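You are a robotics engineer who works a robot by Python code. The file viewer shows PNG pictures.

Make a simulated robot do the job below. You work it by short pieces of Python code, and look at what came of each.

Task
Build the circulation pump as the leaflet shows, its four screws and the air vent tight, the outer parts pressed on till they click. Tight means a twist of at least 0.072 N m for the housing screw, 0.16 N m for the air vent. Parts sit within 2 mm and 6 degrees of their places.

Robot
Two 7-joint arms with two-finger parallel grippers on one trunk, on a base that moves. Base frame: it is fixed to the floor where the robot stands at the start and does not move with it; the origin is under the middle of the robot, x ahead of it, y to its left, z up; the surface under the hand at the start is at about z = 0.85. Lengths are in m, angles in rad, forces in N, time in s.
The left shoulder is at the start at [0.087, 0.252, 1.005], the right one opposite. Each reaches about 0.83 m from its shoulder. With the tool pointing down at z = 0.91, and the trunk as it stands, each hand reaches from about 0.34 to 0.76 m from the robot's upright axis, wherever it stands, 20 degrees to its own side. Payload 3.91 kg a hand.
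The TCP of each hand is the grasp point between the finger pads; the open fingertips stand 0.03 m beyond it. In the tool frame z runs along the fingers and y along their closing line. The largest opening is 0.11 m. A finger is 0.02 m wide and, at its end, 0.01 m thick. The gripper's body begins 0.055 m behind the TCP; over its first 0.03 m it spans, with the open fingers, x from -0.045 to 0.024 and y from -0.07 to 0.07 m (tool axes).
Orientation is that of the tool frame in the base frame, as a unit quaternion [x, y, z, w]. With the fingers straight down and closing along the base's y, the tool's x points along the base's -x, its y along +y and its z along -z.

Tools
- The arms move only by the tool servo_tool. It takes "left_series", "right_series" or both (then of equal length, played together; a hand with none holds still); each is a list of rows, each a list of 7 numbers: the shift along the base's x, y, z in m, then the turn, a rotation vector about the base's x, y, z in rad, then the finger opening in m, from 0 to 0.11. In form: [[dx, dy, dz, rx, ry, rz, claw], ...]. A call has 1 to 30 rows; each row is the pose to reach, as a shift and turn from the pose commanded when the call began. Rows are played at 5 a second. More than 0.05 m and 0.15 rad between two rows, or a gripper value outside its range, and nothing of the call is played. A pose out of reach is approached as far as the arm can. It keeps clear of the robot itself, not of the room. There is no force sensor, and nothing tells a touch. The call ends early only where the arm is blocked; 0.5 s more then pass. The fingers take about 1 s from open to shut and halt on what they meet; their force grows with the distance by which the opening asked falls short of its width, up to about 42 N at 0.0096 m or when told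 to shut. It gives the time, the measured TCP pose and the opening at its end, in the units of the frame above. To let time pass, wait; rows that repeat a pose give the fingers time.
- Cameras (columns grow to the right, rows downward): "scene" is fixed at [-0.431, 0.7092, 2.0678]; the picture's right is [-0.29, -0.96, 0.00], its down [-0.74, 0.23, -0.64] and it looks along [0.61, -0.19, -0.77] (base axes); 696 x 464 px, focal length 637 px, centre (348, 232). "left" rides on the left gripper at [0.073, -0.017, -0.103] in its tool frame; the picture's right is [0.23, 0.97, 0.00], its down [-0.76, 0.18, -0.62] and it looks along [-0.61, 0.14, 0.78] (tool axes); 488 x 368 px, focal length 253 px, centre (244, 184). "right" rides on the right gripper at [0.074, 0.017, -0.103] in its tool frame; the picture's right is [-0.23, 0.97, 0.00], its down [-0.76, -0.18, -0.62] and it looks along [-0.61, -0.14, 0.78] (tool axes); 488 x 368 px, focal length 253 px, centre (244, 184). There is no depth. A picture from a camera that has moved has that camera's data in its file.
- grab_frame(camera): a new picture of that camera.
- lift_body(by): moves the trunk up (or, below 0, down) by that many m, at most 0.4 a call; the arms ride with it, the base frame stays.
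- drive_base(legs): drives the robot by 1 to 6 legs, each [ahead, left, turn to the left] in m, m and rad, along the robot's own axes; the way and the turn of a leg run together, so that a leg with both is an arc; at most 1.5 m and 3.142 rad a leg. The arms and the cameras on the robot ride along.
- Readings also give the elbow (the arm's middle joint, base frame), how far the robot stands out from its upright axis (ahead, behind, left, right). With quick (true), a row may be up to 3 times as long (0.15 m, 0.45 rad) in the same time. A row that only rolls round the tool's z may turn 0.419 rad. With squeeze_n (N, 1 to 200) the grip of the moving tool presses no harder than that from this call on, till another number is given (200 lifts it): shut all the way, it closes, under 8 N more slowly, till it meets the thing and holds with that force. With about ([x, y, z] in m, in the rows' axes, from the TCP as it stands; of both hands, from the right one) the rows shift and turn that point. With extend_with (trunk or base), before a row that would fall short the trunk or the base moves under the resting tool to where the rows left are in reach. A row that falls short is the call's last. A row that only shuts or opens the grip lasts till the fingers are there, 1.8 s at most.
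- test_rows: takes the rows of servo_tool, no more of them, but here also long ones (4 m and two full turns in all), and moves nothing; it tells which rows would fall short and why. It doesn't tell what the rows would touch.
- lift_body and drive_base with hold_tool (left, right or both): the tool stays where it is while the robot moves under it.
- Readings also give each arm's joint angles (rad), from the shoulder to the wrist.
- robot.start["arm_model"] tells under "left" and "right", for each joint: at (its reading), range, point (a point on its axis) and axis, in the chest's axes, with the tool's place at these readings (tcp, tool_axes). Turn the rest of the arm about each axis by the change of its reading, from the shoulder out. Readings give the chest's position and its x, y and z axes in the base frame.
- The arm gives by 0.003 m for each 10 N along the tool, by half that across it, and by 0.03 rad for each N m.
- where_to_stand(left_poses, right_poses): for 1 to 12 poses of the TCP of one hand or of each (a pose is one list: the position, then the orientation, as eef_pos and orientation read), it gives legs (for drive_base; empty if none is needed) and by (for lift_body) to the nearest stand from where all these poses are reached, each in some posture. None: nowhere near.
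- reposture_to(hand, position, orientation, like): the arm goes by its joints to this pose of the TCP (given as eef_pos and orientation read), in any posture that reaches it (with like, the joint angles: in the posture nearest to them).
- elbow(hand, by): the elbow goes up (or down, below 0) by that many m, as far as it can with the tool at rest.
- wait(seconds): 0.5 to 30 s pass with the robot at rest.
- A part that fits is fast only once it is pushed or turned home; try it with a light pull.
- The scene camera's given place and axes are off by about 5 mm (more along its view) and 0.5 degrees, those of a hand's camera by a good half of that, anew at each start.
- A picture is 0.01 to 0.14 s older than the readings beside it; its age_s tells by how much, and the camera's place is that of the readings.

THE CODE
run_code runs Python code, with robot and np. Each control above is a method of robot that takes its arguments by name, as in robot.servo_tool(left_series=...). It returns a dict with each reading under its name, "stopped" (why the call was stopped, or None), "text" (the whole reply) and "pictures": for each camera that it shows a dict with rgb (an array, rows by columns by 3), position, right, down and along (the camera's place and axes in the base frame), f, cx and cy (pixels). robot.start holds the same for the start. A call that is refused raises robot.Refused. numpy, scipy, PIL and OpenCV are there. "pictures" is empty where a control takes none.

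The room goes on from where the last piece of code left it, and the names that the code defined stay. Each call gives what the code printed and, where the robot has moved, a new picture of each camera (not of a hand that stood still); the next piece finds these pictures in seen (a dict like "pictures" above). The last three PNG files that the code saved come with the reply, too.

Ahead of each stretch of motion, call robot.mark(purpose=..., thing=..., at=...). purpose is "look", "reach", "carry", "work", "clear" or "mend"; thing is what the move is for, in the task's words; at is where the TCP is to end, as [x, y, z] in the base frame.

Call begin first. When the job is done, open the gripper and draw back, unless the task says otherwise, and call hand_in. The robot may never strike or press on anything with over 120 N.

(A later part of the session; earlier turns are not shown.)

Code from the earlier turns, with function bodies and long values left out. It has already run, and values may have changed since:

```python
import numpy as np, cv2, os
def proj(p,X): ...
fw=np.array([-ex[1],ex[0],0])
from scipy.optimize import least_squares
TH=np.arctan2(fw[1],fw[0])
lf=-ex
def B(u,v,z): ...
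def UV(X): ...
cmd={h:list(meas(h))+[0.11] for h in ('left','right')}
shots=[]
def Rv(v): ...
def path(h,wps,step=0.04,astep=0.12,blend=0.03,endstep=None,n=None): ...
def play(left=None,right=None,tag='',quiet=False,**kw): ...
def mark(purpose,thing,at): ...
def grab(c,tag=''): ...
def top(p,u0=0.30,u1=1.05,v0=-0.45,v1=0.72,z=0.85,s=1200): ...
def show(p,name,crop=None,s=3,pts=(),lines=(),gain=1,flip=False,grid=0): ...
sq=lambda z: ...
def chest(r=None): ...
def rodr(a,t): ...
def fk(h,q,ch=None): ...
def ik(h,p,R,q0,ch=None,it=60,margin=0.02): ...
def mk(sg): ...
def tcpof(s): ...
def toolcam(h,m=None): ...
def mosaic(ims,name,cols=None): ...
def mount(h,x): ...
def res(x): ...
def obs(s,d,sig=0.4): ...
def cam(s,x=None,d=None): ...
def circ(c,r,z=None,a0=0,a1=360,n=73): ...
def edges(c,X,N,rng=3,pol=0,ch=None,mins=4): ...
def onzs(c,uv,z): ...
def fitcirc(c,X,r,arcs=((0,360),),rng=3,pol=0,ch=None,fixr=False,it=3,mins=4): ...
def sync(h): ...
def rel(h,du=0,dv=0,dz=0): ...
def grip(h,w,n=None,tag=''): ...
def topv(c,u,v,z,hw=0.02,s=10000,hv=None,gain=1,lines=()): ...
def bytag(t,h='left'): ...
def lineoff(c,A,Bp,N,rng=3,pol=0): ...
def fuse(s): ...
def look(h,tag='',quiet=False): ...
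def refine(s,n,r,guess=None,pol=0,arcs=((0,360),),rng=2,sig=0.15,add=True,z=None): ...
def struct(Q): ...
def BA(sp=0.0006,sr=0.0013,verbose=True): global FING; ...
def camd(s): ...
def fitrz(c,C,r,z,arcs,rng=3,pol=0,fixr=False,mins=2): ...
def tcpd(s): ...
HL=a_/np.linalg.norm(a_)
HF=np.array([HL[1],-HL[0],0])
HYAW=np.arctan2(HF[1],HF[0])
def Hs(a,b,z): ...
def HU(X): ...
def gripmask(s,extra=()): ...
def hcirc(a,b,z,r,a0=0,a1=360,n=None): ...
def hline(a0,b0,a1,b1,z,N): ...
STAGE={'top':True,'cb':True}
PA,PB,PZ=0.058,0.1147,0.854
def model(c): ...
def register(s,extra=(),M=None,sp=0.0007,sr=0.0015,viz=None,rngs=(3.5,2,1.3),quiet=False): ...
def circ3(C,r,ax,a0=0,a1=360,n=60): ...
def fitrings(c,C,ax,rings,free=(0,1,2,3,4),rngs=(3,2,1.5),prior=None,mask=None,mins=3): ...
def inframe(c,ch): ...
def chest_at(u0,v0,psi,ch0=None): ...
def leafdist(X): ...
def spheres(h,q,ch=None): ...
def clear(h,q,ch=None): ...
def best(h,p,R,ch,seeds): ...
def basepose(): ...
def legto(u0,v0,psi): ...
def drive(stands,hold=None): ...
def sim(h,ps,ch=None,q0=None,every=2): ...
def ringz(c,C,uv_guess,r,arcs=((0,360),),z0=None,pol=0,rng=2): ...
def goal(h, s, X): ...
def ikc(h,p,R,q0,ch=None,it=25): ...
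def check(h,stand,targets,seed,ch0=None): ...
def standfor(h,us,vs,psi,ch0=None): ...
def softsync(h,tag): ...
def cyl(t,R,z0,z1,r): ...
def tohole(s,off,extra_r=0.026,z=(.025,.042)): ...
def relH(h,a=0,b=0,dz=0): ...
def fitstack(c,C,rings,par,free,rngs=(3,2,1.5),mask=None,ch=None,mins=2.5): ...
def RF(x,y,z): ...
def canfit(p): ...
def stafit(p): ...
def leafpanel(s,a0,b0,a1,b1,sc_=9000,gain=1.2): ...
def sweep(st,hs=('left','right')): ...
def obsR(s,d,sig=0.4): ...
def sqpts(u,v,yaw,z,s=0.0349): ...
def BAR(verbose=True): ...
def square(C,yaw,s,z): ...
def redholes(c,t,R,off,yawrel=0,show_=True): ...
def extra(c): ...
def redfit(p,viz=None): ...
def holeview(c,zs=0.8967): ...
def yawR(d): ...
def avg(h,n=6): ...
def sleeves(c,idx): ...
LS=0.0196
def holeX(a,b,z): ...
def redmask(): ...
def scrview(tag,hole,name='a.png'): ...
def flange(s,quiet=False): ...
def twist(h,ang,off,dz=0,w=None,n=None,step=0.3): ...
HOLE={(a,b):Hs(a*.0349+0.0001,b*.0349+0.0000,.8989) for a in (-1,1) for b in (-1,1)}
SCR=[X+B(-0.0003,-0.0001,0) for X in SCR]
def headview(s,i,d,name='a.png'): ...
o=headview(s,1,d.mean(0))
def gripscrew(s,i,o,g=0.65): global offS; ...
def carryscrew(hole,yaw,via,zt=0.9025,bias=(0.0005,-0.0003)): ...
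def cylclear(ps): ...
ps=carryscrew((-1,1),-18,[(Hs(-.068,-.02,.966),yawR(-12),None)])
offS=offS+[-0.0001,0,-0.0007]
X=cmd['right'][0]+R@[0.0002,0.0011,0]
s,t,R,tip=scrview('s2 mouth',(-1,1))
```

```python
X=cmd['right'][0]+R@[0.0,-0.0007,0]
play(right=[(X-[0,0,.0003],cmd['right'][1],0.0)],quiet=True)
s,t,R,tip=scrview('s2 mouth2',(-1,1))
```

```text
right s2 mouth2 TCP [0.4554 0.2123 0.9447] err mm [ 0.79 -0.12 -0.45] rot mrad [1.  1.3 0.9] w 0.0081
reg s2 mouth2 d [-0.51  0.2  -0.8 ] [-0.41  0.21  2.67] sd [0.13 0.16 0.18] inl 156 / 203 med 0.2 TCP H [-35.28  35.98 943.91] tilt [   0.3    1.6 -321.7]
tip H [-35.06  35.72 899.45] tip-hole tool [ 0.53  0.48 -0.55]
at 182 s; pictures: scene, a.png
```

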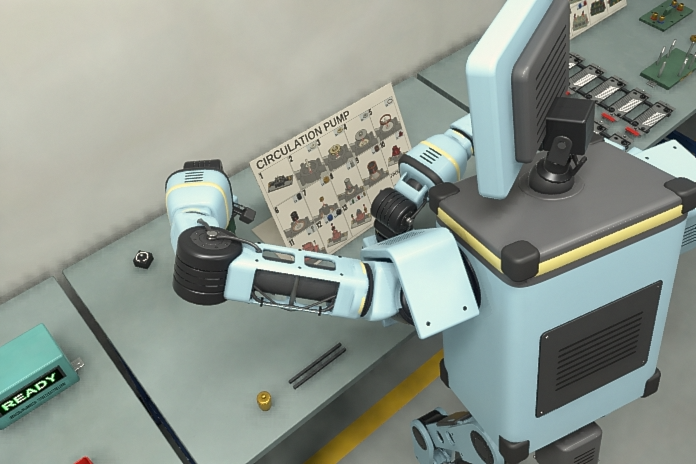

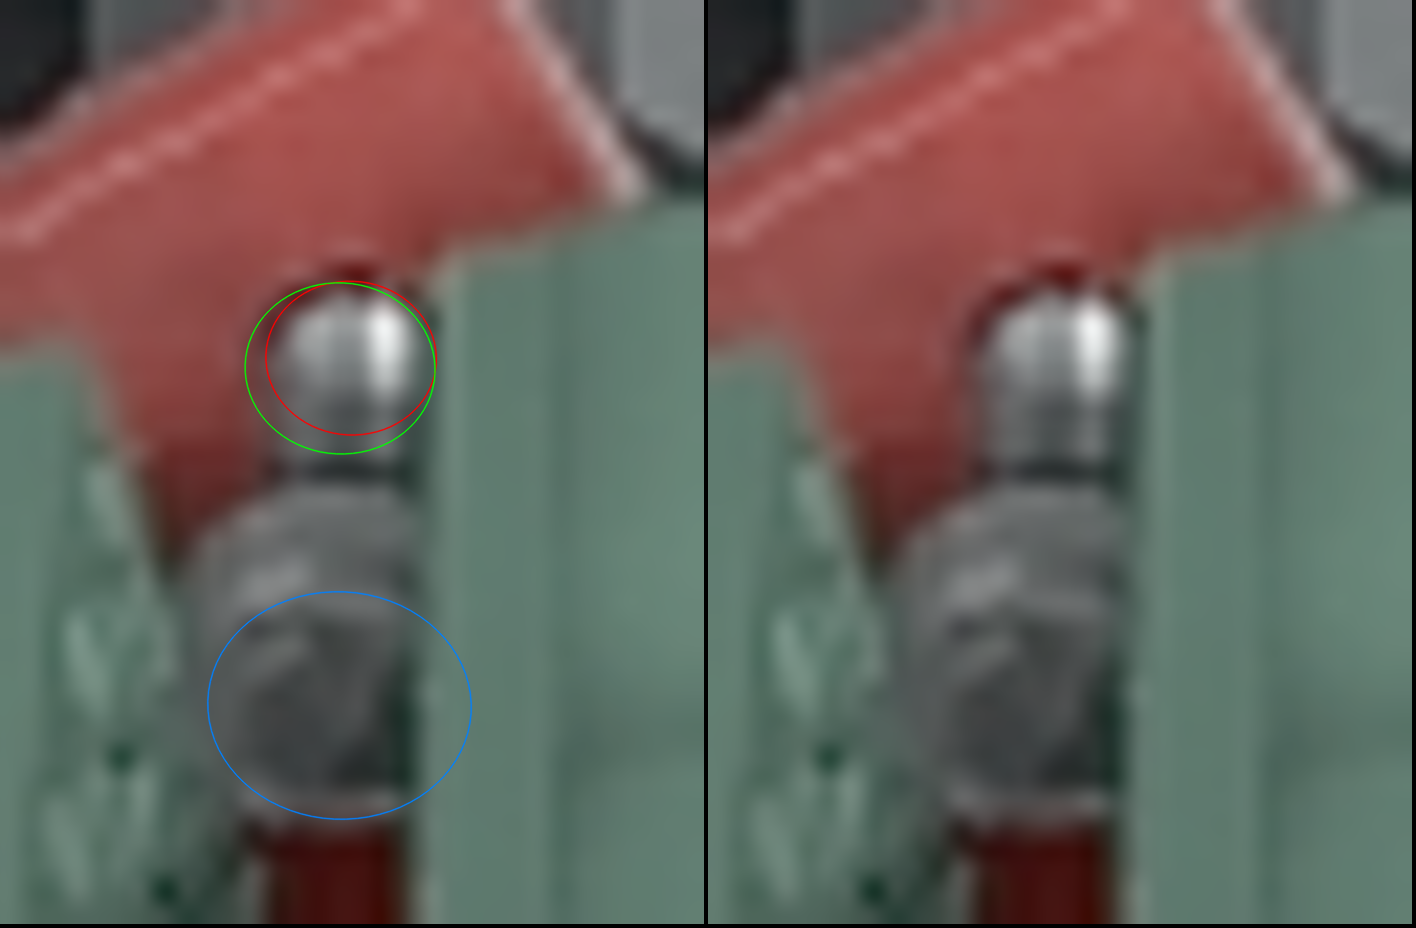

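```python
def insert(tag,hole,s0):
    z0=tcpd(s0)[0][2];X=cmd['right'][0];Rc=cmd['right'][1];tz=z0-offS[2]-LS;d1=tz-0.8953
    play(right=[(X-[0,0,d1*f],Rc,0.0) for f in (.25,.6,1)],quiet=True)
    s,t,R,tip=scrview(tag+' in',hole)
    if tip[2]>0.8972: print('NOT IN');return s,t,R,tip
    e=HOLE[hole]-tip;e[2]=0;X=cmd['right'][0]+e*0.5;d2=tip[2]-0.8872
    play(right=[(X-[0,0,d2*f],Rc,0.0) for f in (.2,.45,.7,.88,1)],quiet=True)
    return scrview(tag+' down',hole)
s,t,R,tip=insert('s2',(-1,1),s);flange(s)
```

```text
right s2 in TCP [0.4557 0.212  0.9423] err mm [ 1.1  -0.44  1.33] rot mrad [1.9 0.2 1.2] w 0.0081
reg s2 in d [-0.44 -0.18 -0.62] [-0.75  0.28  2.69] sd [0.12 0.15 0.17] inl 161 / 199 med 0.16 TCP H [-34.89  35.28 941.72] tilt [   1.1    0.7 -321.4]
tip H [-34.63  35.05 897.26] tip-hole tool [-0.09 -0.03  1.64]
NOT IN
 edge 1 near 14 off 0.42 slope deg -0.38 at mean 0.31
 edge 2 near 26 off -0.23 slope deg 0.63 at mean -0.27
 edge 3 far 10 off -0.39 slope deg -0.67 at mean -0.67
 hole (-1, -1) [-36.12 -35.7  898.9 ] 2.01 0.26
at 183 s; pictures: scene, a.png
```

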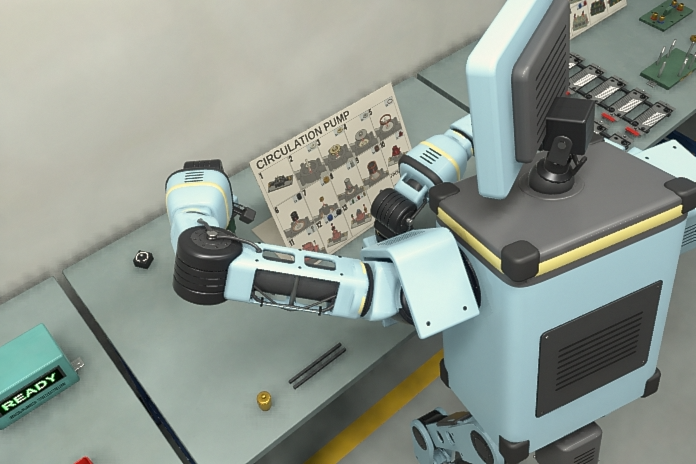

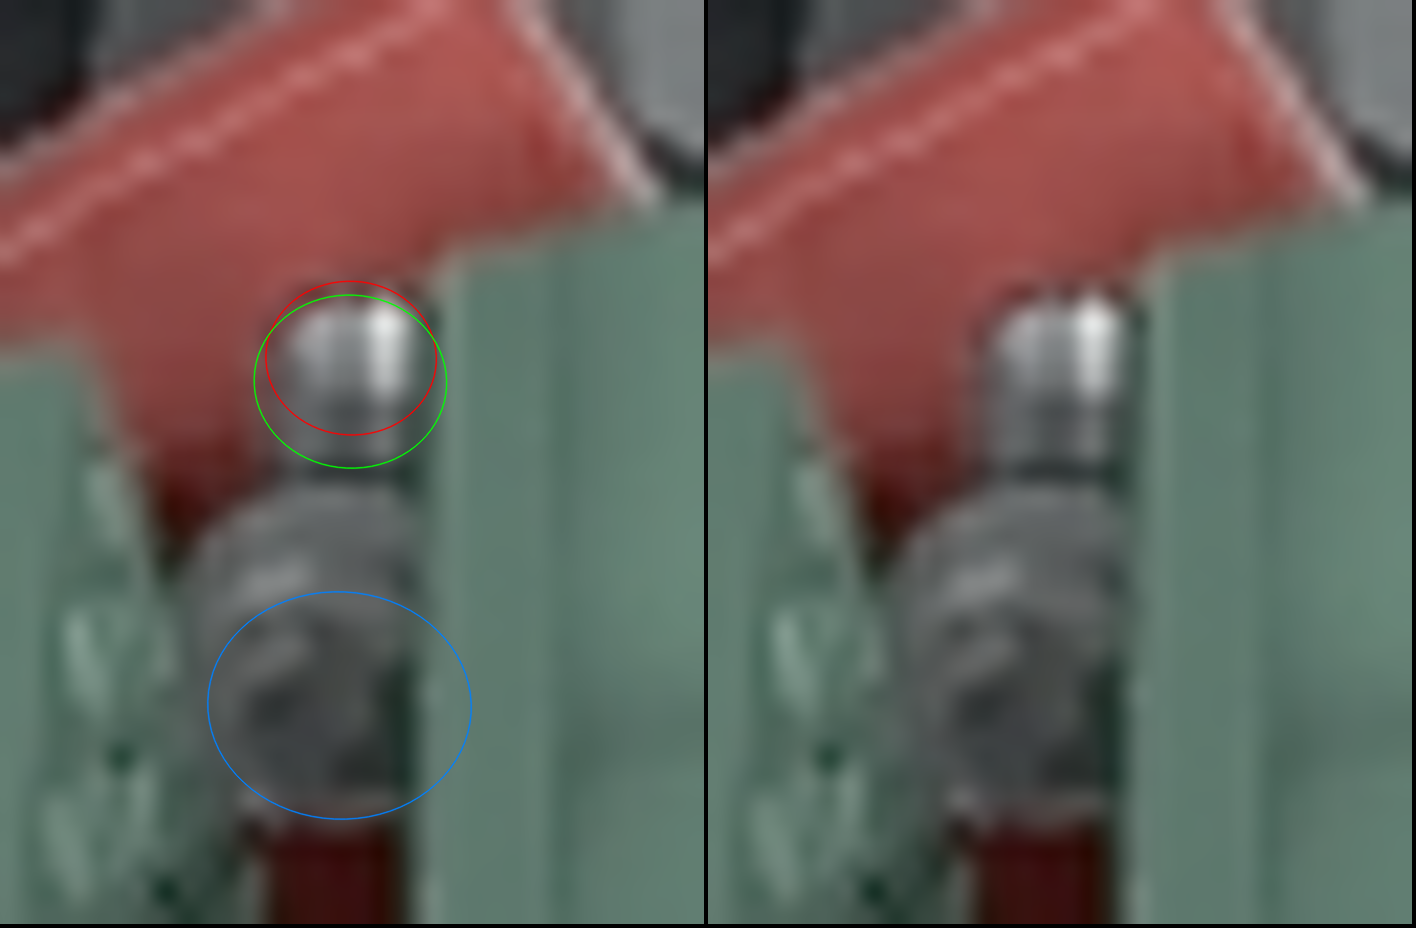

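```python
X=cmd['right'][0];Rc=cmd['right'][1]
play(right=[(X-[0,0,dz],Rc,0.0) for dz in (.0015,.003)],quiet=True)
s,t,R,tip=scrview('s2 in2',(-1,1));print(cmd['right'][0][2]-t[2])
```

```text
right s2 in2 TCP [0.4545 0.213  0.9367] err mm [-0.15  0.61 -1.27] rot mrad [2.9 0.5 0.8] w 0.0081
reg s2 in2 d [-0.11 -0.27  0.05] [-1.31  0.28  3.07] sd [0.12 0.15 0.17] inl 158 / 192 med 0.18 TCP H [-35.82  36.23 936.79] tilt [   1.4    1.1 -321.4]
tip H [-35.57  36.02 892.33] tip-hole tool [1.1  0.6  6.57]
0.0012188421307466335
at 183 s; pictures: scene, right, a.png
```

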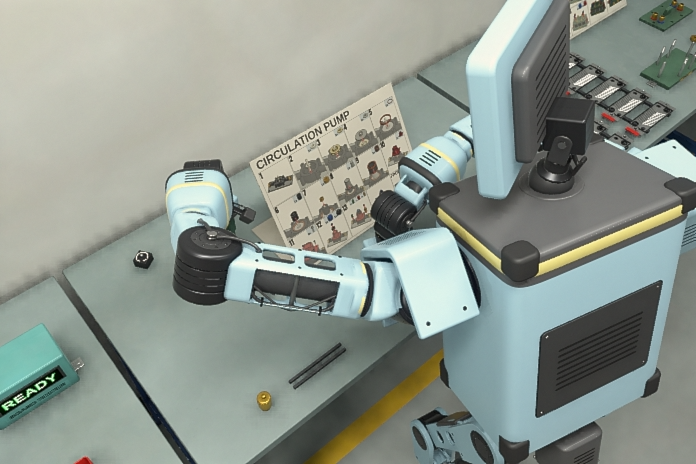

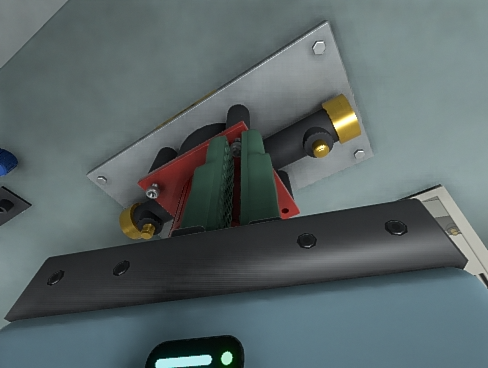

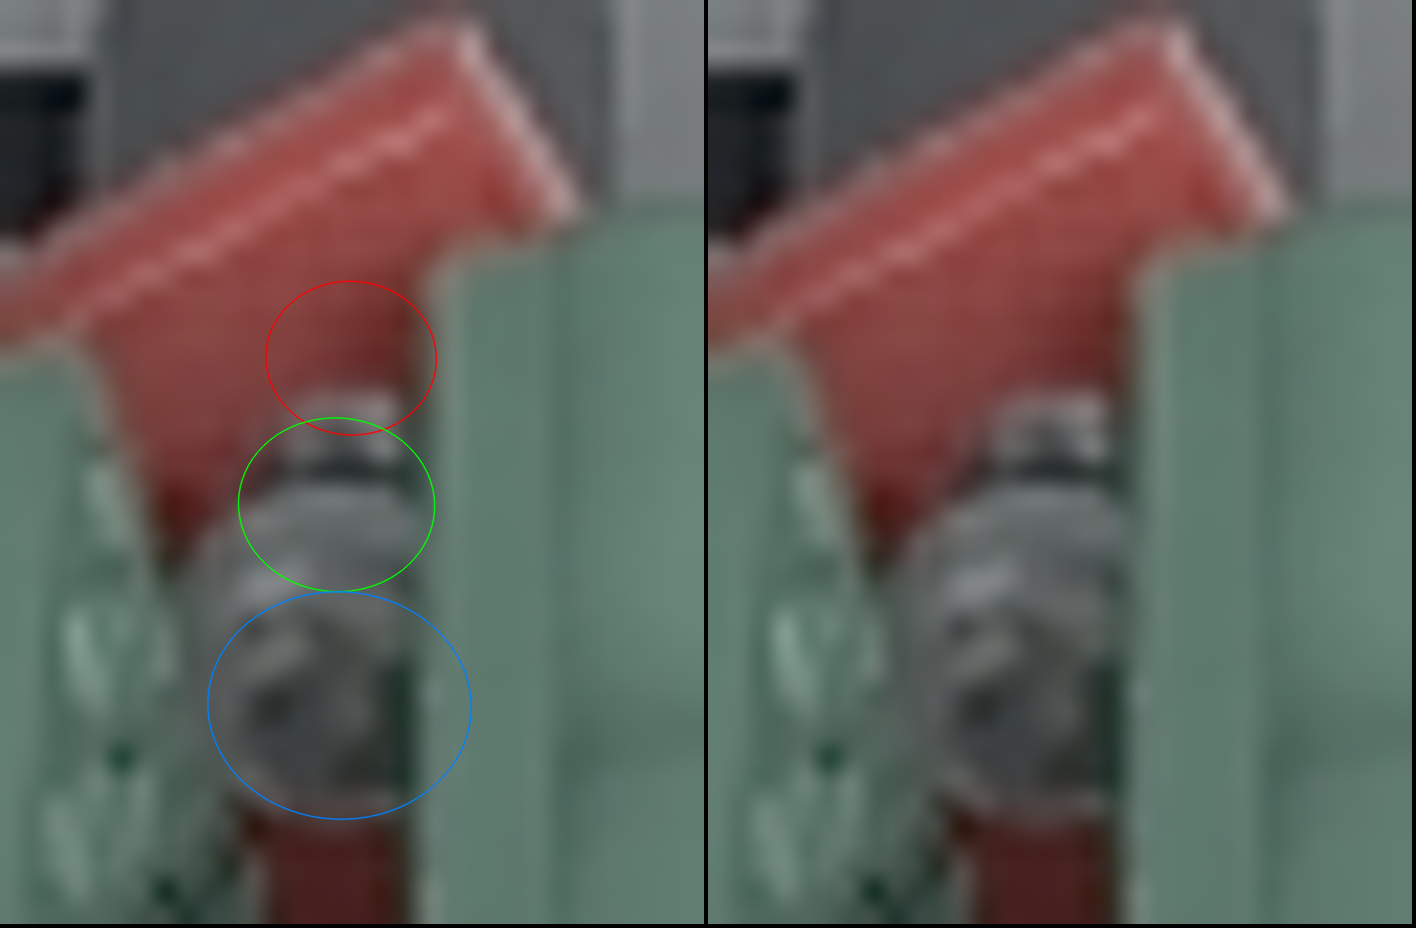

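```python
X=relH('right',0.0005,-0.0007,0);X[2]=0.8865+offS[2]+LS;p=cmd['right'][0].copy()
play(right=[(np.r_[X[:2],p[2]+(X[2]-p[2])*f],Rc,0.0) for f in (.15,.45,.75,1)],quiet=True)
s,t,R,tip=scrview('s2 down',(-1,1));flange(s)
if tip[2]<0.8895:
    mark('work','housing screw',cmd['right'][0]);ps=twist('right',-np.radians(54),offS*[1,1,0],n=5);print(cylclear(ps))
    play(right=ps);s,t,R,tip=scrview('s2 twisted',(-1,1),'b.png');flange(s)
```

```text
right s2 down TCP [0.4546 0.2125 0.9317] err mm [-0.45  0.77  0.71] rot mrad [ 3.  -0.1  0. ] w 0.0081
reg s2 down d [ 0.21 -0.31  0.16] [-1.4   0.29  3.38] sd [0.11 0.15 0.16] inl 155 / 195 med 0.21 TCP H [-35.3   35.65 931.83] tilt [   1.6    0.4 -321.9]
tip H [-35.02  35.45 887.38] tip-hole tool [ 0.41  0.21 11.52]
 edge 1 near 11 off 0.08 slope deg 0.09 at mean 0.11
 edge 2 near 23 off -0.1 slope deg 1.02 at mean -0.25
 edge 3 far 10 off -0.6 slope deg -0.45 at mean -0.79
 hole (-1, -1) [-36.57 -36.46 898.9 ] 2.42 0.18
0.004493304038662903
right t 185.9 uvz [0.4542 0.2119 0.9327] err mm [-1.29  0.08  1.74] rot err [ 0.001  -0.0026  0.0023] w 0.0081 q [1.85, -0.291, -1.82, 1.625, -1.614, 1.33, -0.229]
right s2 twisted TCP [0.455  0.2111 0.9324] err mm [-0.42 -0.67  1.42] rot mrad [ 1.1 -3.5  1.9] w 0.0081
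reg s2 twisted d [-0.47  0.32  0.98] [ 0.21 -0.08  0.31] sd [0.16 0.28 0.23] inl 62 / 74 med 0.15 TCP H [-35.6   34.95 933.36] tilt [    3.4    -2.2 -1265.5]
tip H [-35.5   34.61 888.9 ] tip-hole tool [-0.22 -0.95 10.  ]
 edge 0 far 16 off -0.12 slope deg -0.51 at mean 0.06
 edge 1 near 24 off -1.09 slope deg -0.44 at mean -1.14
 hole (1, 1) [ 35.19  33.22 898.9 ] 2.8 0.05
at 186 s; pictures: scene, right, a.png, b.png
```

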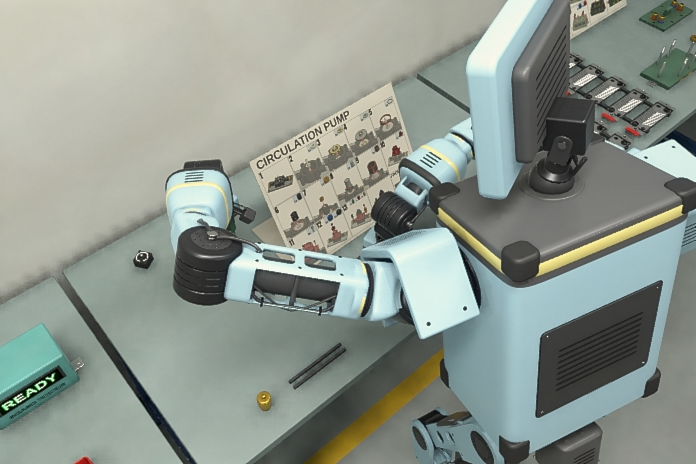

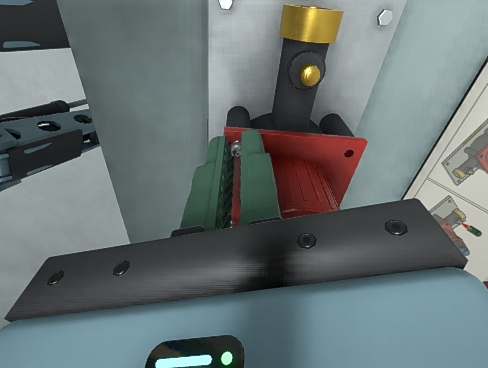

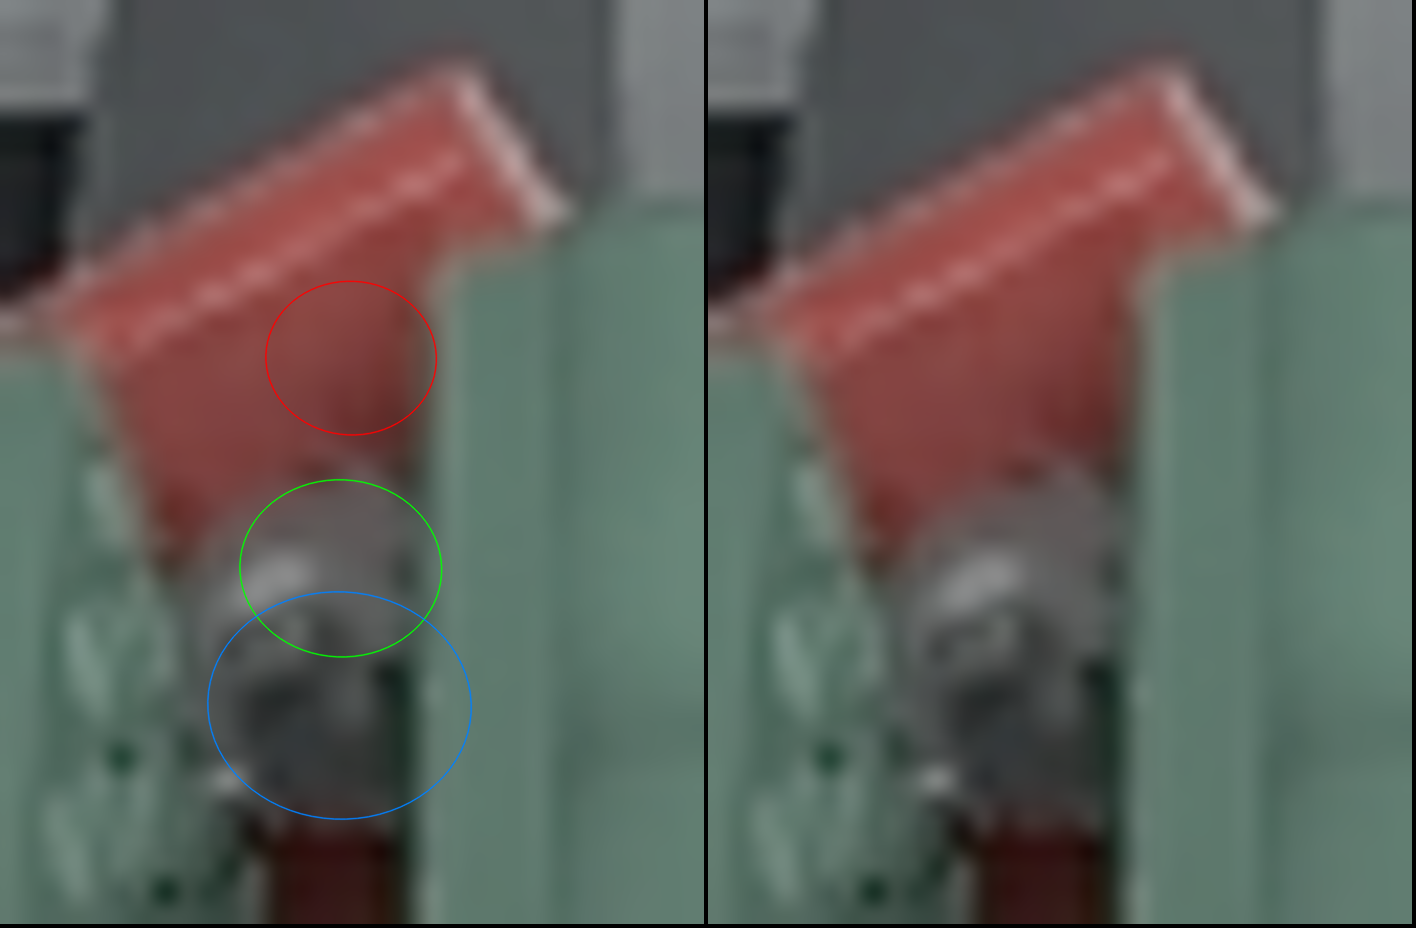

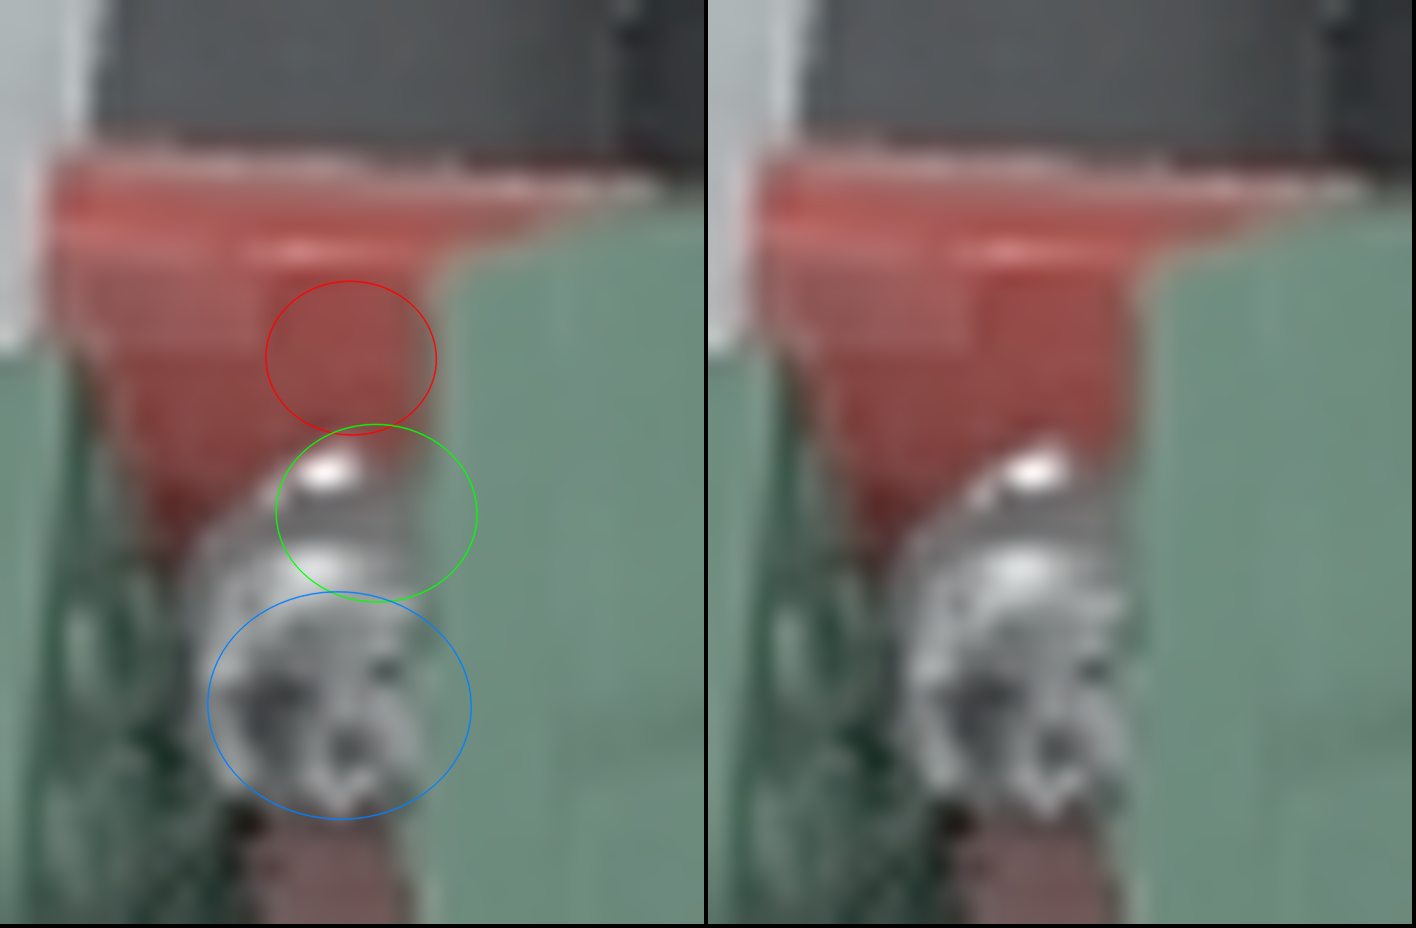

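```python
def leave(tag,hole,zh=0.9075):
    p,R_,_=cmd['right'];mark('clear','housing screw',p+[0,0,.022])
    play(right=[(p+[0,0,.001],R_,0.018)],quiet=True)
    play(right=path('right',[(p+[0,0,.022],None,0.020)],step=0.015,endstep=0.008),quiet=True)
    s=look('right',tag);s['rgb']=avg('right',6);t,R=register(s,extra=redmask(),viz='b.png');c=camd(s);flange(s)
    Xh=np.r_[Hs(hole[0]*.0349,hole[1]*.0349,0)[:2],zh];uv=proj(c,Xh)
    mosaic([show(c,None,(uv[0]-14,uv[1]-18,uv[0]+14,uv[1]+12),24,gain=1.6,lines=l) for l in ([circ(Xh,.0035),circ(Xh,.0047,zh-.0036),circ(Xh,.0028,.8989)],[])],'a.png');return s
s=leave('s2 done',(-1,1))
```

```text
right s2 done TCP [0.456  0.2109 0.9523] err mm [ 0.53 -0.94 -0.64] rot mrad [ 1.2 -2.9  0.8] w 0.0223
reg s2 done d [0.32 0.02 1.47] [ 0.24 -0.72  0.17] sd [0.18 0.28 0.23] inl 66 / 76 med 0.09 TCP H [-33.85  34.41 953.8 ] tilt [    3.5    -2.2 -1266.8]
 edge 0 far 17 off 0.01 slope deg -0.45 at mean 0.15
 edge 1 near 30 off -1.07 slope deg -0.23 at mean -1.07
 edge 2 far 6 off 1.2 slope deg -0.73 at mean 0.76
 hole (-1, -1) [-32.19 -34.12 898.9 ] 3.51 0.3
 hole (-1, 1) [-33.69  34.55 898.9 ] 2.65 0.2
 hole (1, 1) [ 35.22  33.43 898.9 ] 2.8 0.03
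at 188 s; pictures: scene, right, b.png, a.png
```

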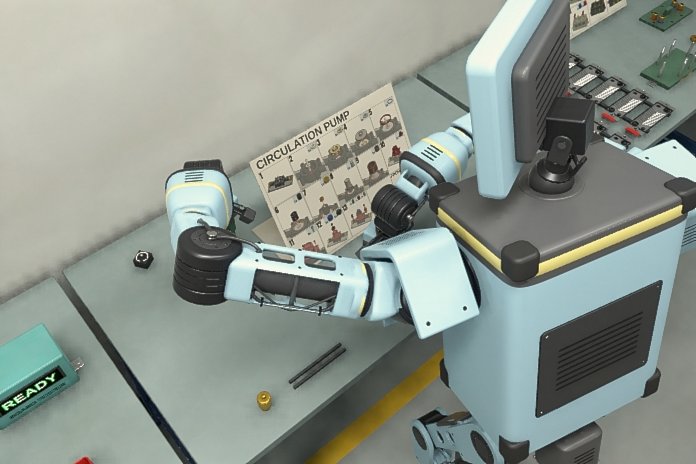

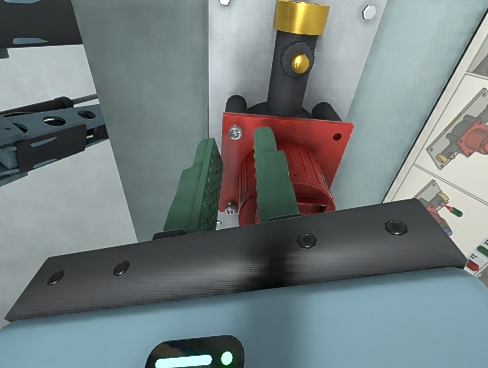

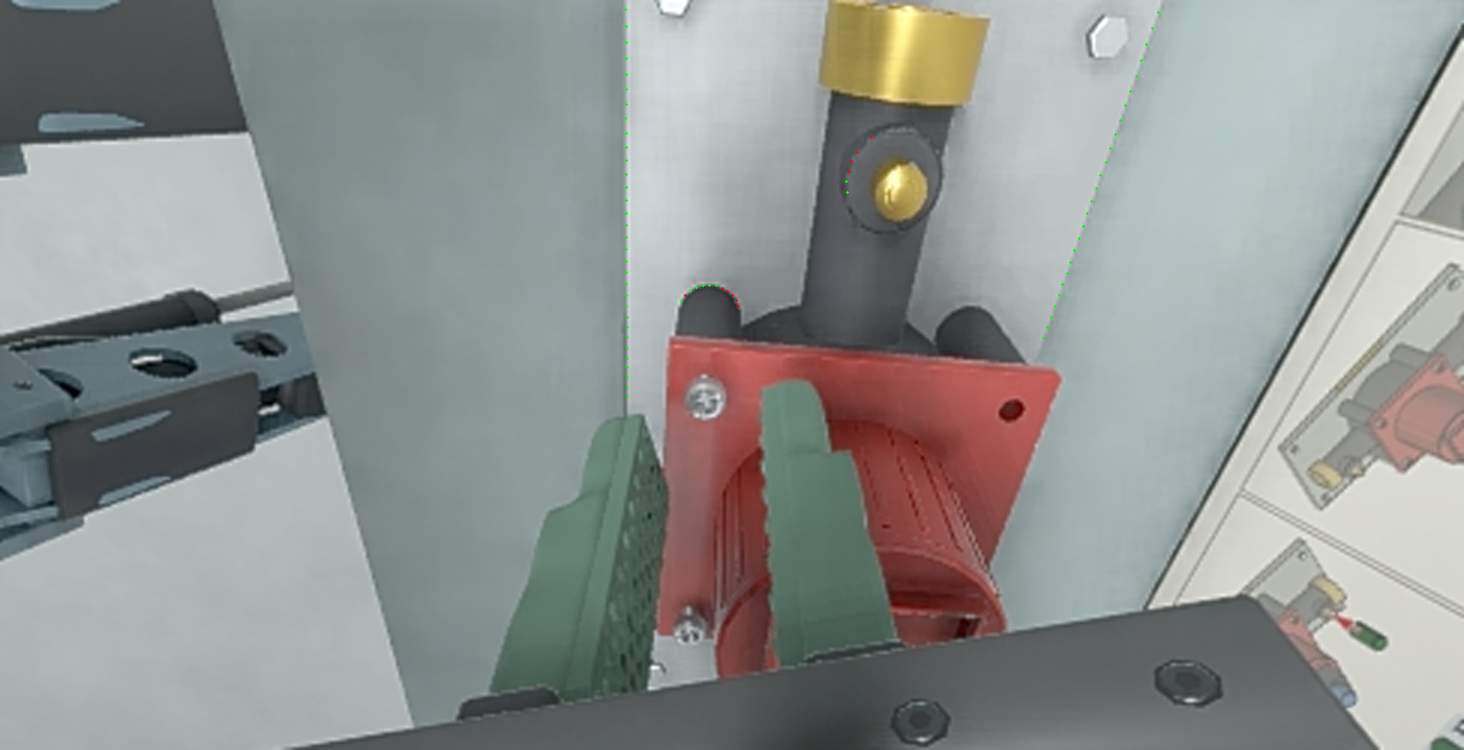

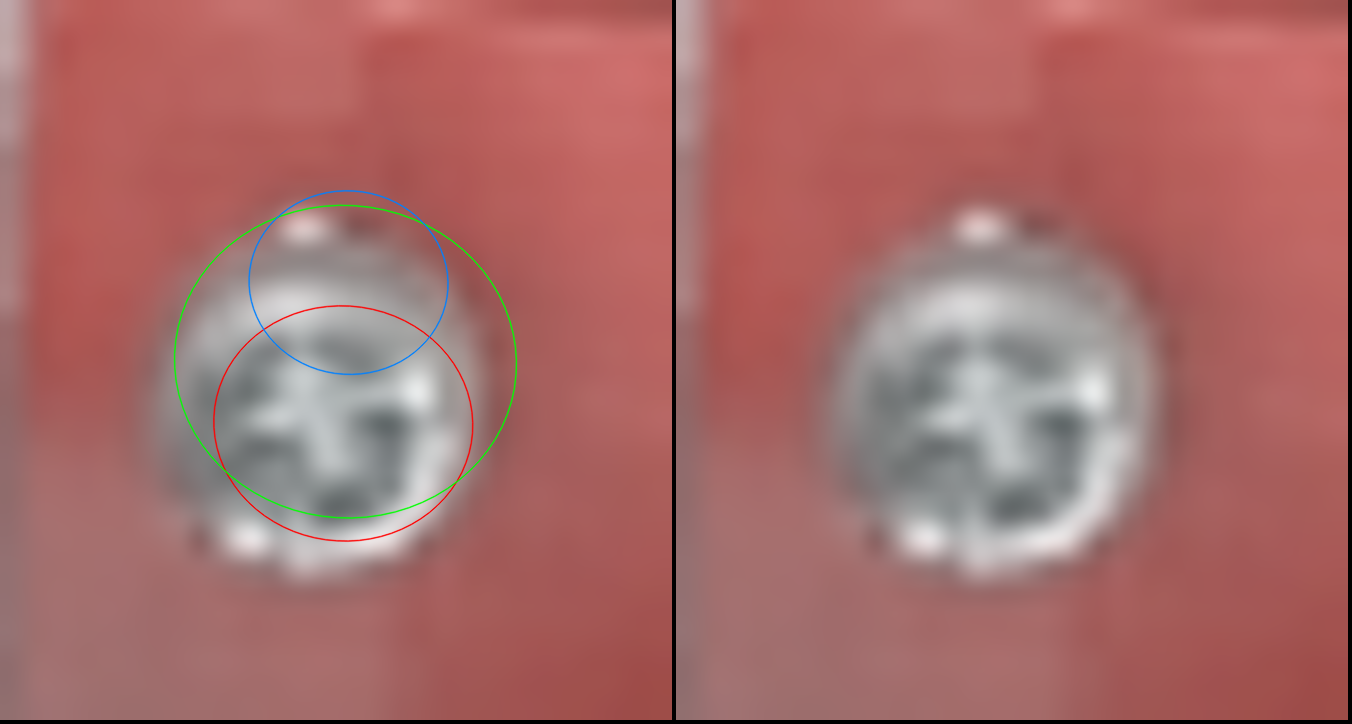

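```python
c=cam(s)
L=[circ(Hs(a*.0349,b*.0349,0),.00845,PZ) for a,b in ((-1,1),(1,1))]+[circ(Hs(0,.0783,0),.0115,.890),np.array([Hs(-PA,b,z) for b,z in ((.03,PZ),(.11,PZ))]),np.array([Hs(PA,b,z) for b,z in ((.03,.85),(.11,.85))]),square(Hs(0,0,0),HYAW-TH,.0437,.8989)]
show(c,'a.png',(195,0,400,160),7,gain=1.6,lines=L);show(camd(s),'b.png',(195,0,400,160),7,gain=1.6,lines=L)
```

```text
at 188 s; pictures: a.png, b.png
```

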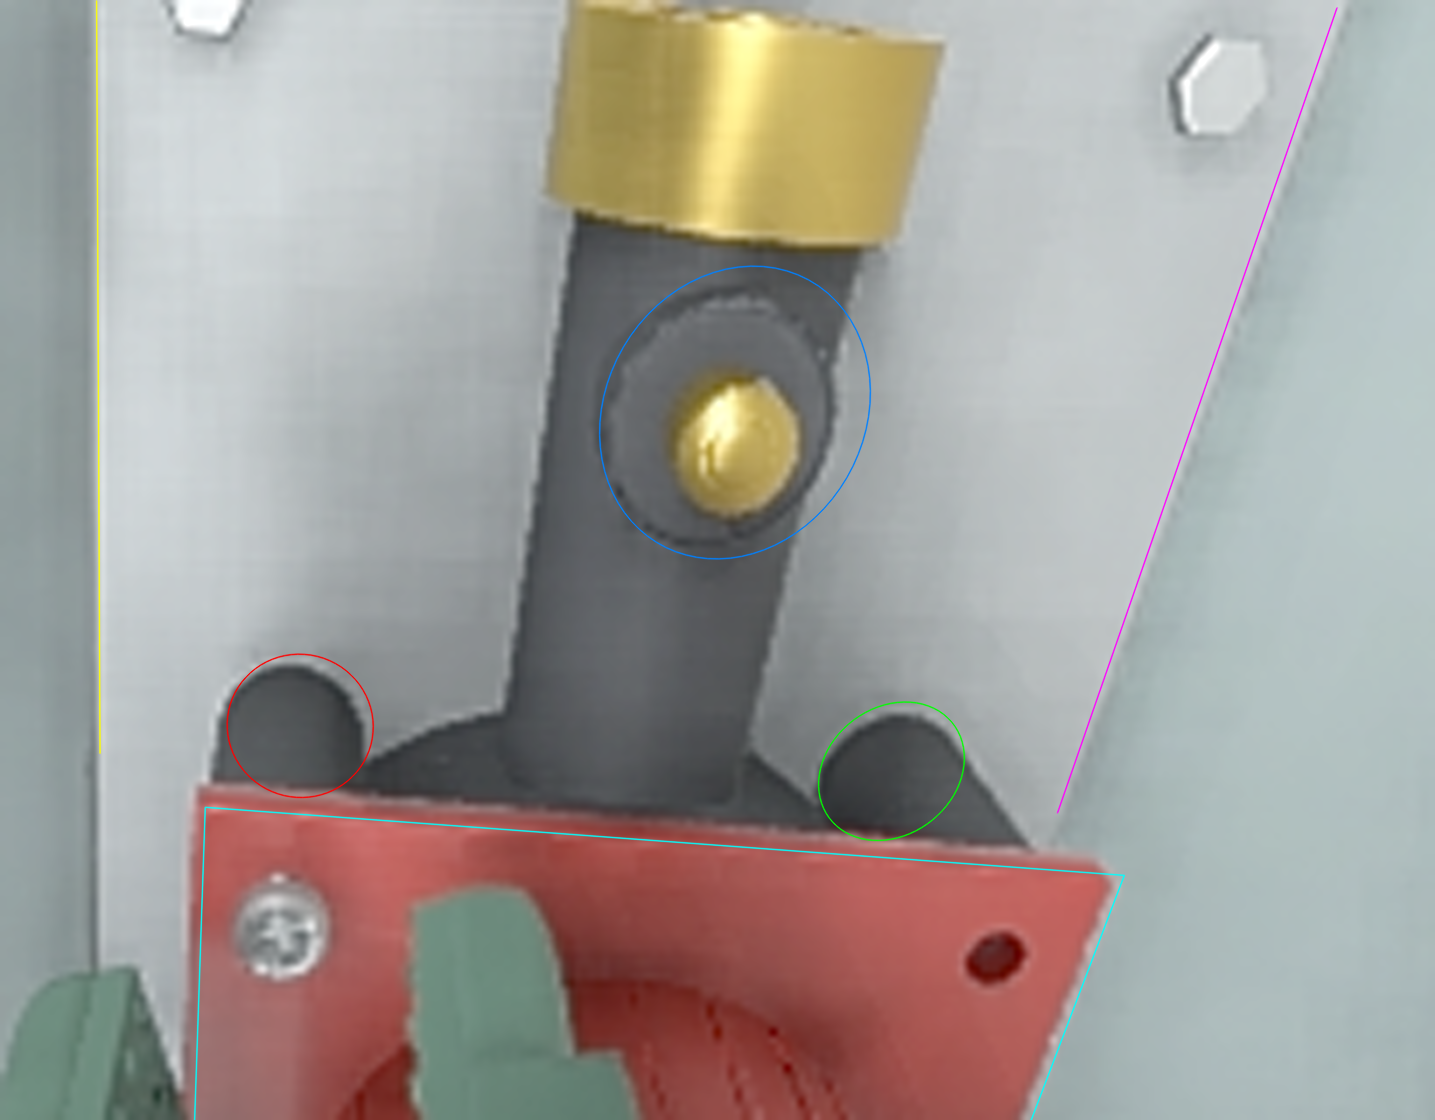

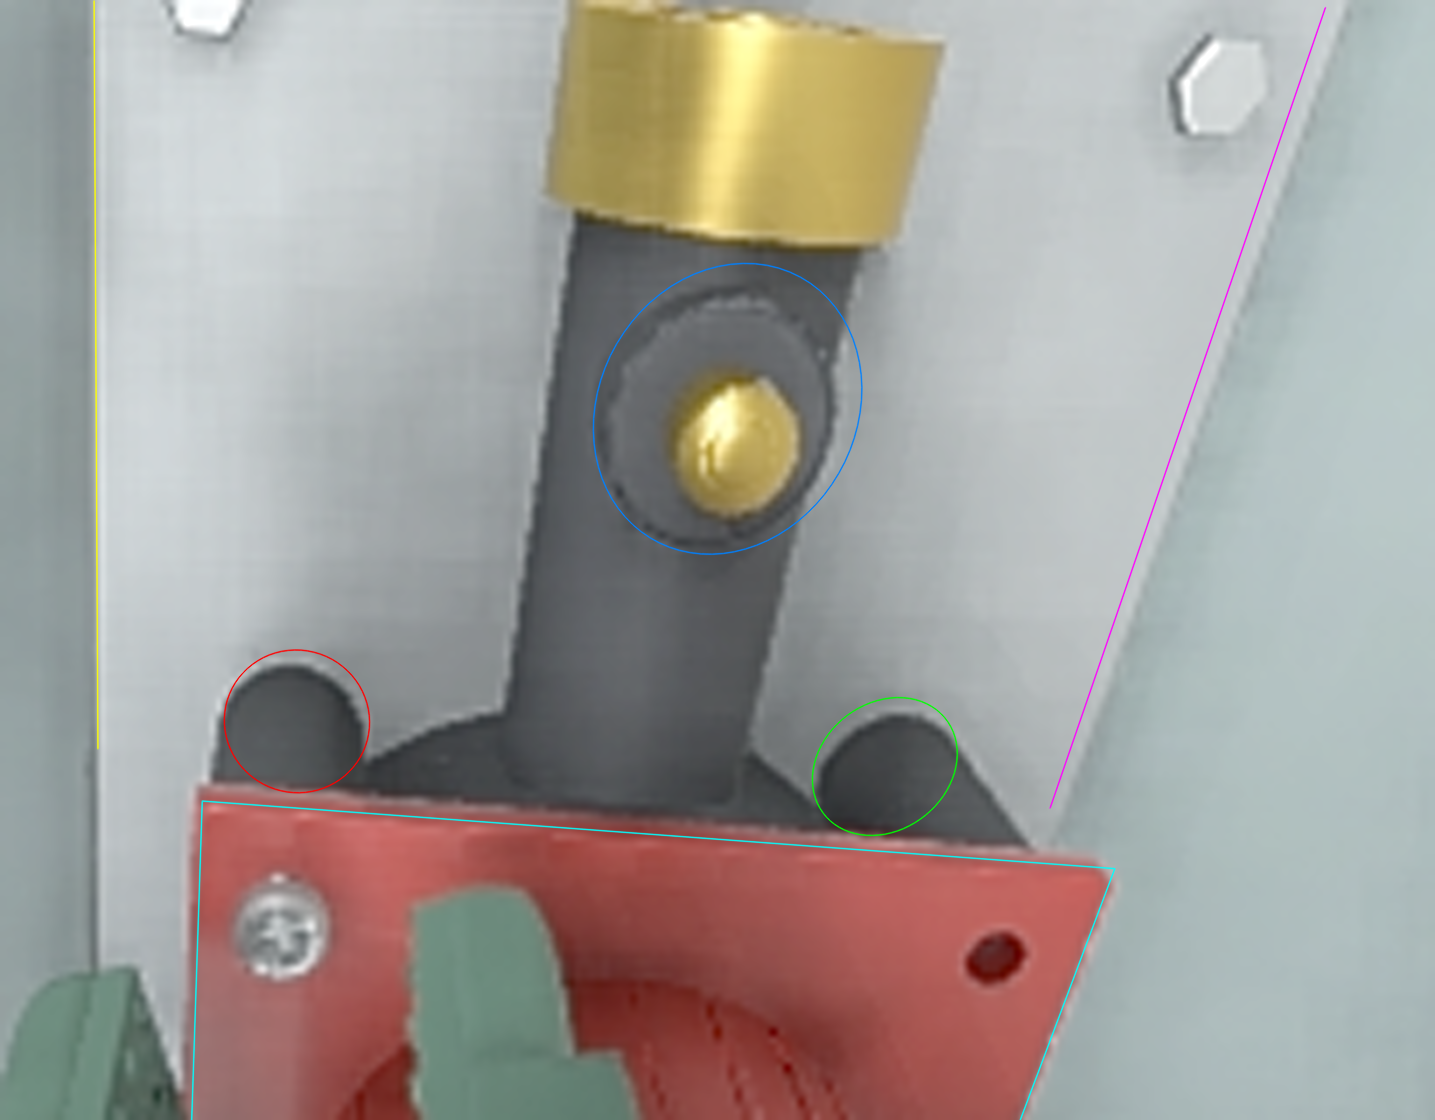

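```python
def postz(s,a,b):
    c=camd(s);X0=Hs(a*.0349,b*.0349,0.8585);d=UV(c['position']-X0);az=np.degrees(np.arctan2(d[1],d[0]))
    C=circ(X0,.00845,None,az-75,az+75,25);E=edges(c,C,(C-X0)/.00845,3,1,None,4);mask=gripmask(s,redmask())
    E=np.array([e for e in E if 0<e[0]<487 and 0<e[1]<367 and not mask[int(e[1]),int(e[0])]]).reshape(-1,2)
    if len(E)<12: return
    f=least_squares(lambda x:(np.linalg.norm(onzs(c,E,x[0])[:,:2]-X0[:2],axis=1)-x[1])*1e3,[.8585,.00845],loss='cauchy',f_scale=.2,x_scale=1e-3)
    g=least_squares(lambda x:(np.linalg.norm(onzs(c,E,.8585)[:,:2]-x,axis=1)-.00845)*1e3,X0[:2],loss='cauchy',f_scale=.2,x_scale=1e-3)
    print(s['tag'],(a,b),len(E),'z,r',np.round(f.x*1e3,2),'| xy at 858.5',np.round(HU(np.r_[g.x,0])[:2]*1e3,2))
for s_ in shots:
    if s_['cam']!='scene' and '_d' in s_ and s_['tag'] in ('red done','s1 over','s1 in','s1 twisted','s1 done','s2 near','s2 in2','s2 twisted','s2 done','stator done','bush done','disc done','oring done'):
        for a,b in HOLE: postz(s_,a,b)
```

```text
oring done (-1, -1) 12 z,r [857.46   8.31] | xy at 858.5 [-34.89 -34.8 ]
s1 over (-1, -1) 25 z,r [858.2    8.56] | xy at 858.5 [-35.23 -34.77]
s1 over (-1, 1) 17 z,r [857.75   8.44] | xy at 858.5 [-35.16  34.55]
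s1 in (-1, -1) 25 z,r [857.22   8.46] | xy at 858.5 [-35.38 -34.86]
s1 in (-1, 1) 18 z,r [857.56   8.52] | xy at 858.5 [-35.32  34.39]
s1 twisted (-1, -1) 25 z,r [856.75   8.38] | xy at 858.5 [-35.45 -34.65]
s1 twisted (-1, 1) 25 z,r [857.76   8.52] | xy at 858.5 [-35.36  34.73]
s1 done (-1, -1) 25 z,r [856.94   8.37] | xy at 858.5 [-35.34 -34.73]
s1 done (-1, 1) 24 z,r [857.4    8.42] | xy at 858.5 [-35.35  34.67]
s2 near (-1, -1) 16 z,r [855.85   8.12] | xy at 858.5 [-35.32 -33.62]
s2 near (-1, 1) 25 z,r [856.66   8.42] | xy at 858.5 [-35.25  35.43]
s2 in2 (-1, -1) 17 z,r [855.06   7.96] | xy at 858.5 [-35.41 -33.13]
s2 in2 (-1, 1) 25 z,r [854.45   7.88] | xy at 858.5 [-35.37  35.76]
s2 twisted (-1, 1) 25 z,r [861.34   9.2 ] | xy at 858.5 [-35.53  34.48]
s2 twisted (1, 1) 25 z,r [860.29   9.57] | xy at 858.5 [34.23 34.37]
s2 done (-1, 1) 25 z,r [860.76   9.09] | xy at 858.5 [-35.61  34.62]
s2 done (1, 1) 22 z,r [856.52   7.52] | xy at 858.5 [34.38 34.5 ]
at 188 s; pictures: none, as the robot has not moved
```

```python
def extra(c):
    M=[]
    for a,b in HOLE:
        d=Hs(a*.0349,b*.0349,0)-c['position'];az=np.degrees(np.arctan2(d@lf,d@fw))
        M.append((*hcirc(a*.0349,b*.0349,0.8572,.00845,az+115,az+245,12),1))
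    for b,r in ((1,.0102),(-1,.011)):
        if STAGE.get('nip%d'%b,True):
            d=Hs(0,b*.0783,0)-c['position'];az=np.degrees(np.arctan2(d@lf,d@fw))
            M.append((*hcirc(0,b*.0783,0.890,r,az+120,az+240,12),-1))
    return M
STAGE['extra']=extra;STAGE['cb']=False
for tg in ('s2 done','s2 twisted','s2 down','s1 done'):
    s_=bytag(tg,'right');register(s_,extra=redmask());flange(s_)
Rg=yawR(-72);X=np.r_[SCR[2][:2],0.8990]-B(0.0002,0.0003,0);mark('reach','housing screw',X-[0,0,.004])
ps=path('right',[(Hs(-.075,.015,.957),None,None),(X+[0,0,.045],Rg,0.020),(X,None,0.018)],blend=0.03,endstep=0.005);print(cylclear(ps))
play(right=ps)
s=look('right','s3 pre');s['rgb']=avg('right',4);d=sleeves(cam(s),range(4));o=headview(s,2,d.mean(0))
```

```text
reg s2 done d [0.33 0.71 1.43] [ 0.45 -0.76  0.47] sd [0.17 0.22 0.22] inl 79 / 93 med 0.11 TCP H [-33.85  35.09 953.75] tilt [    3.7    -2.1 -1266.5]
 edge 0 far 16 off -0.0 slope deg -0.41 at mean 0.14
 edge 1 near 30 off -0.35 slope deg -0.22 at mean -0.35
 edge 2 far 6 off 1.11 slope deg -0.58 at mean 0.77
 hole (-1, -1) [-32.17 -33.38 898.9 ] 3.51 0.29
 hole (-1, 1) [-33.69  35.27 898.9 ] 2.65 0.21
 hole (1, 1) [ 35.2   34.17 898.9 ] 2.8 0.03
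reg s2 twisted d [-0.48  1.09  0.97] [ 0.48 -0.25  0.6 ] sd [0.15 0.2  0.22] inl 79 / 90 med 0.15 TCP H [-35.61  35.72 933.35] tilt [    3.8    -2.2 -1265.2]
 edge 0 far 17 off -0.12 slope deg -0.52 at mean 0.04
 edge 1 near 24 off -0.3 slope deg -0.44 at mean -0.35
 hole (1, 1) [ 35.19  34.02 898.9 ] 2.8 0.05
reg s2 down d [ 0.2  -0.33  0.2 ] [-1.3   0.31  3.45] sd [0.11 0.15 0.16] inl 161 / 206 med 0.21 TCP H [-35.31  35.63 931.87] tilt [   1.7    0.5 -321.8]
 edge 1 near 11 off 0.05 slope deg 0.09 at mean 0.09
 edge 2 near 23 off -0.11 slope deg 1.02 at mean -0.26
 edge 3 far 10 off -0.55 slope deg -0.45 at mean -0.75
 hole (-1, -1) [-36.56 -36.5  898.9 ] 2.42 0.19
reg s1 done d [-0.77 -0.08 -0.75] [-0.18  0.62  1.12] sd [0.15 0.17 0.19] inl 146 / 195 med 0.22 TCP H [-36.45 -33.68 949.4 ] tilt [  1.    1.2 257.2]
 edge 0 far 4 off 0.67 slope deg -1.98 at mean -0.6
 edge 1 far 17 off 0.05 slope deg -0.49 at mean 0.21
 edge 2 near 30 off -0.26 slope deg 0.18 at mean -0.26
 edge 3 far 5 off 0.53 slope deg -0.87 at mean -0.0
 hole (-1, -1) [-35.01 -34.88 898.9 ] 3.4 0.09
 hole (-1, 1) [-34.59  35.11 898.9 ] 2.72 0.03
 hole (1, -1) [ 34.88 -35.15 898.9 ] 2.69 0.05
0.004665873336327196
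right t 191.2 uvz [ 0.4126 -0.1105  0.8983] err mm [ 1.54 -0.39 -0.7 ] rot err [0.0026 0.001  0.0041] w 0.0183 q [1.925, 0.688, -2.082, 2.278, -1.868, 1.185, -0.518]
right s3 pre TCP [ 0.4121 -0.1105  0.8979] err mm [ 0.97 -0.43 -1.05] rot mrad [2.  0.3 4.5] w 0.0183
 sleeve 1 [-0.66 -0.46  0.  ] 0.03 30
 sleeve 2 [-0.86 -0.4   0.  ] 0.04 30
 sleeve 3 [-0.78 -0.31  0.  ] 0.09 28
tool coords of head top [ 0.74 -1.37 26.35]
at 191 s; pictures: scene, right, a.png
```

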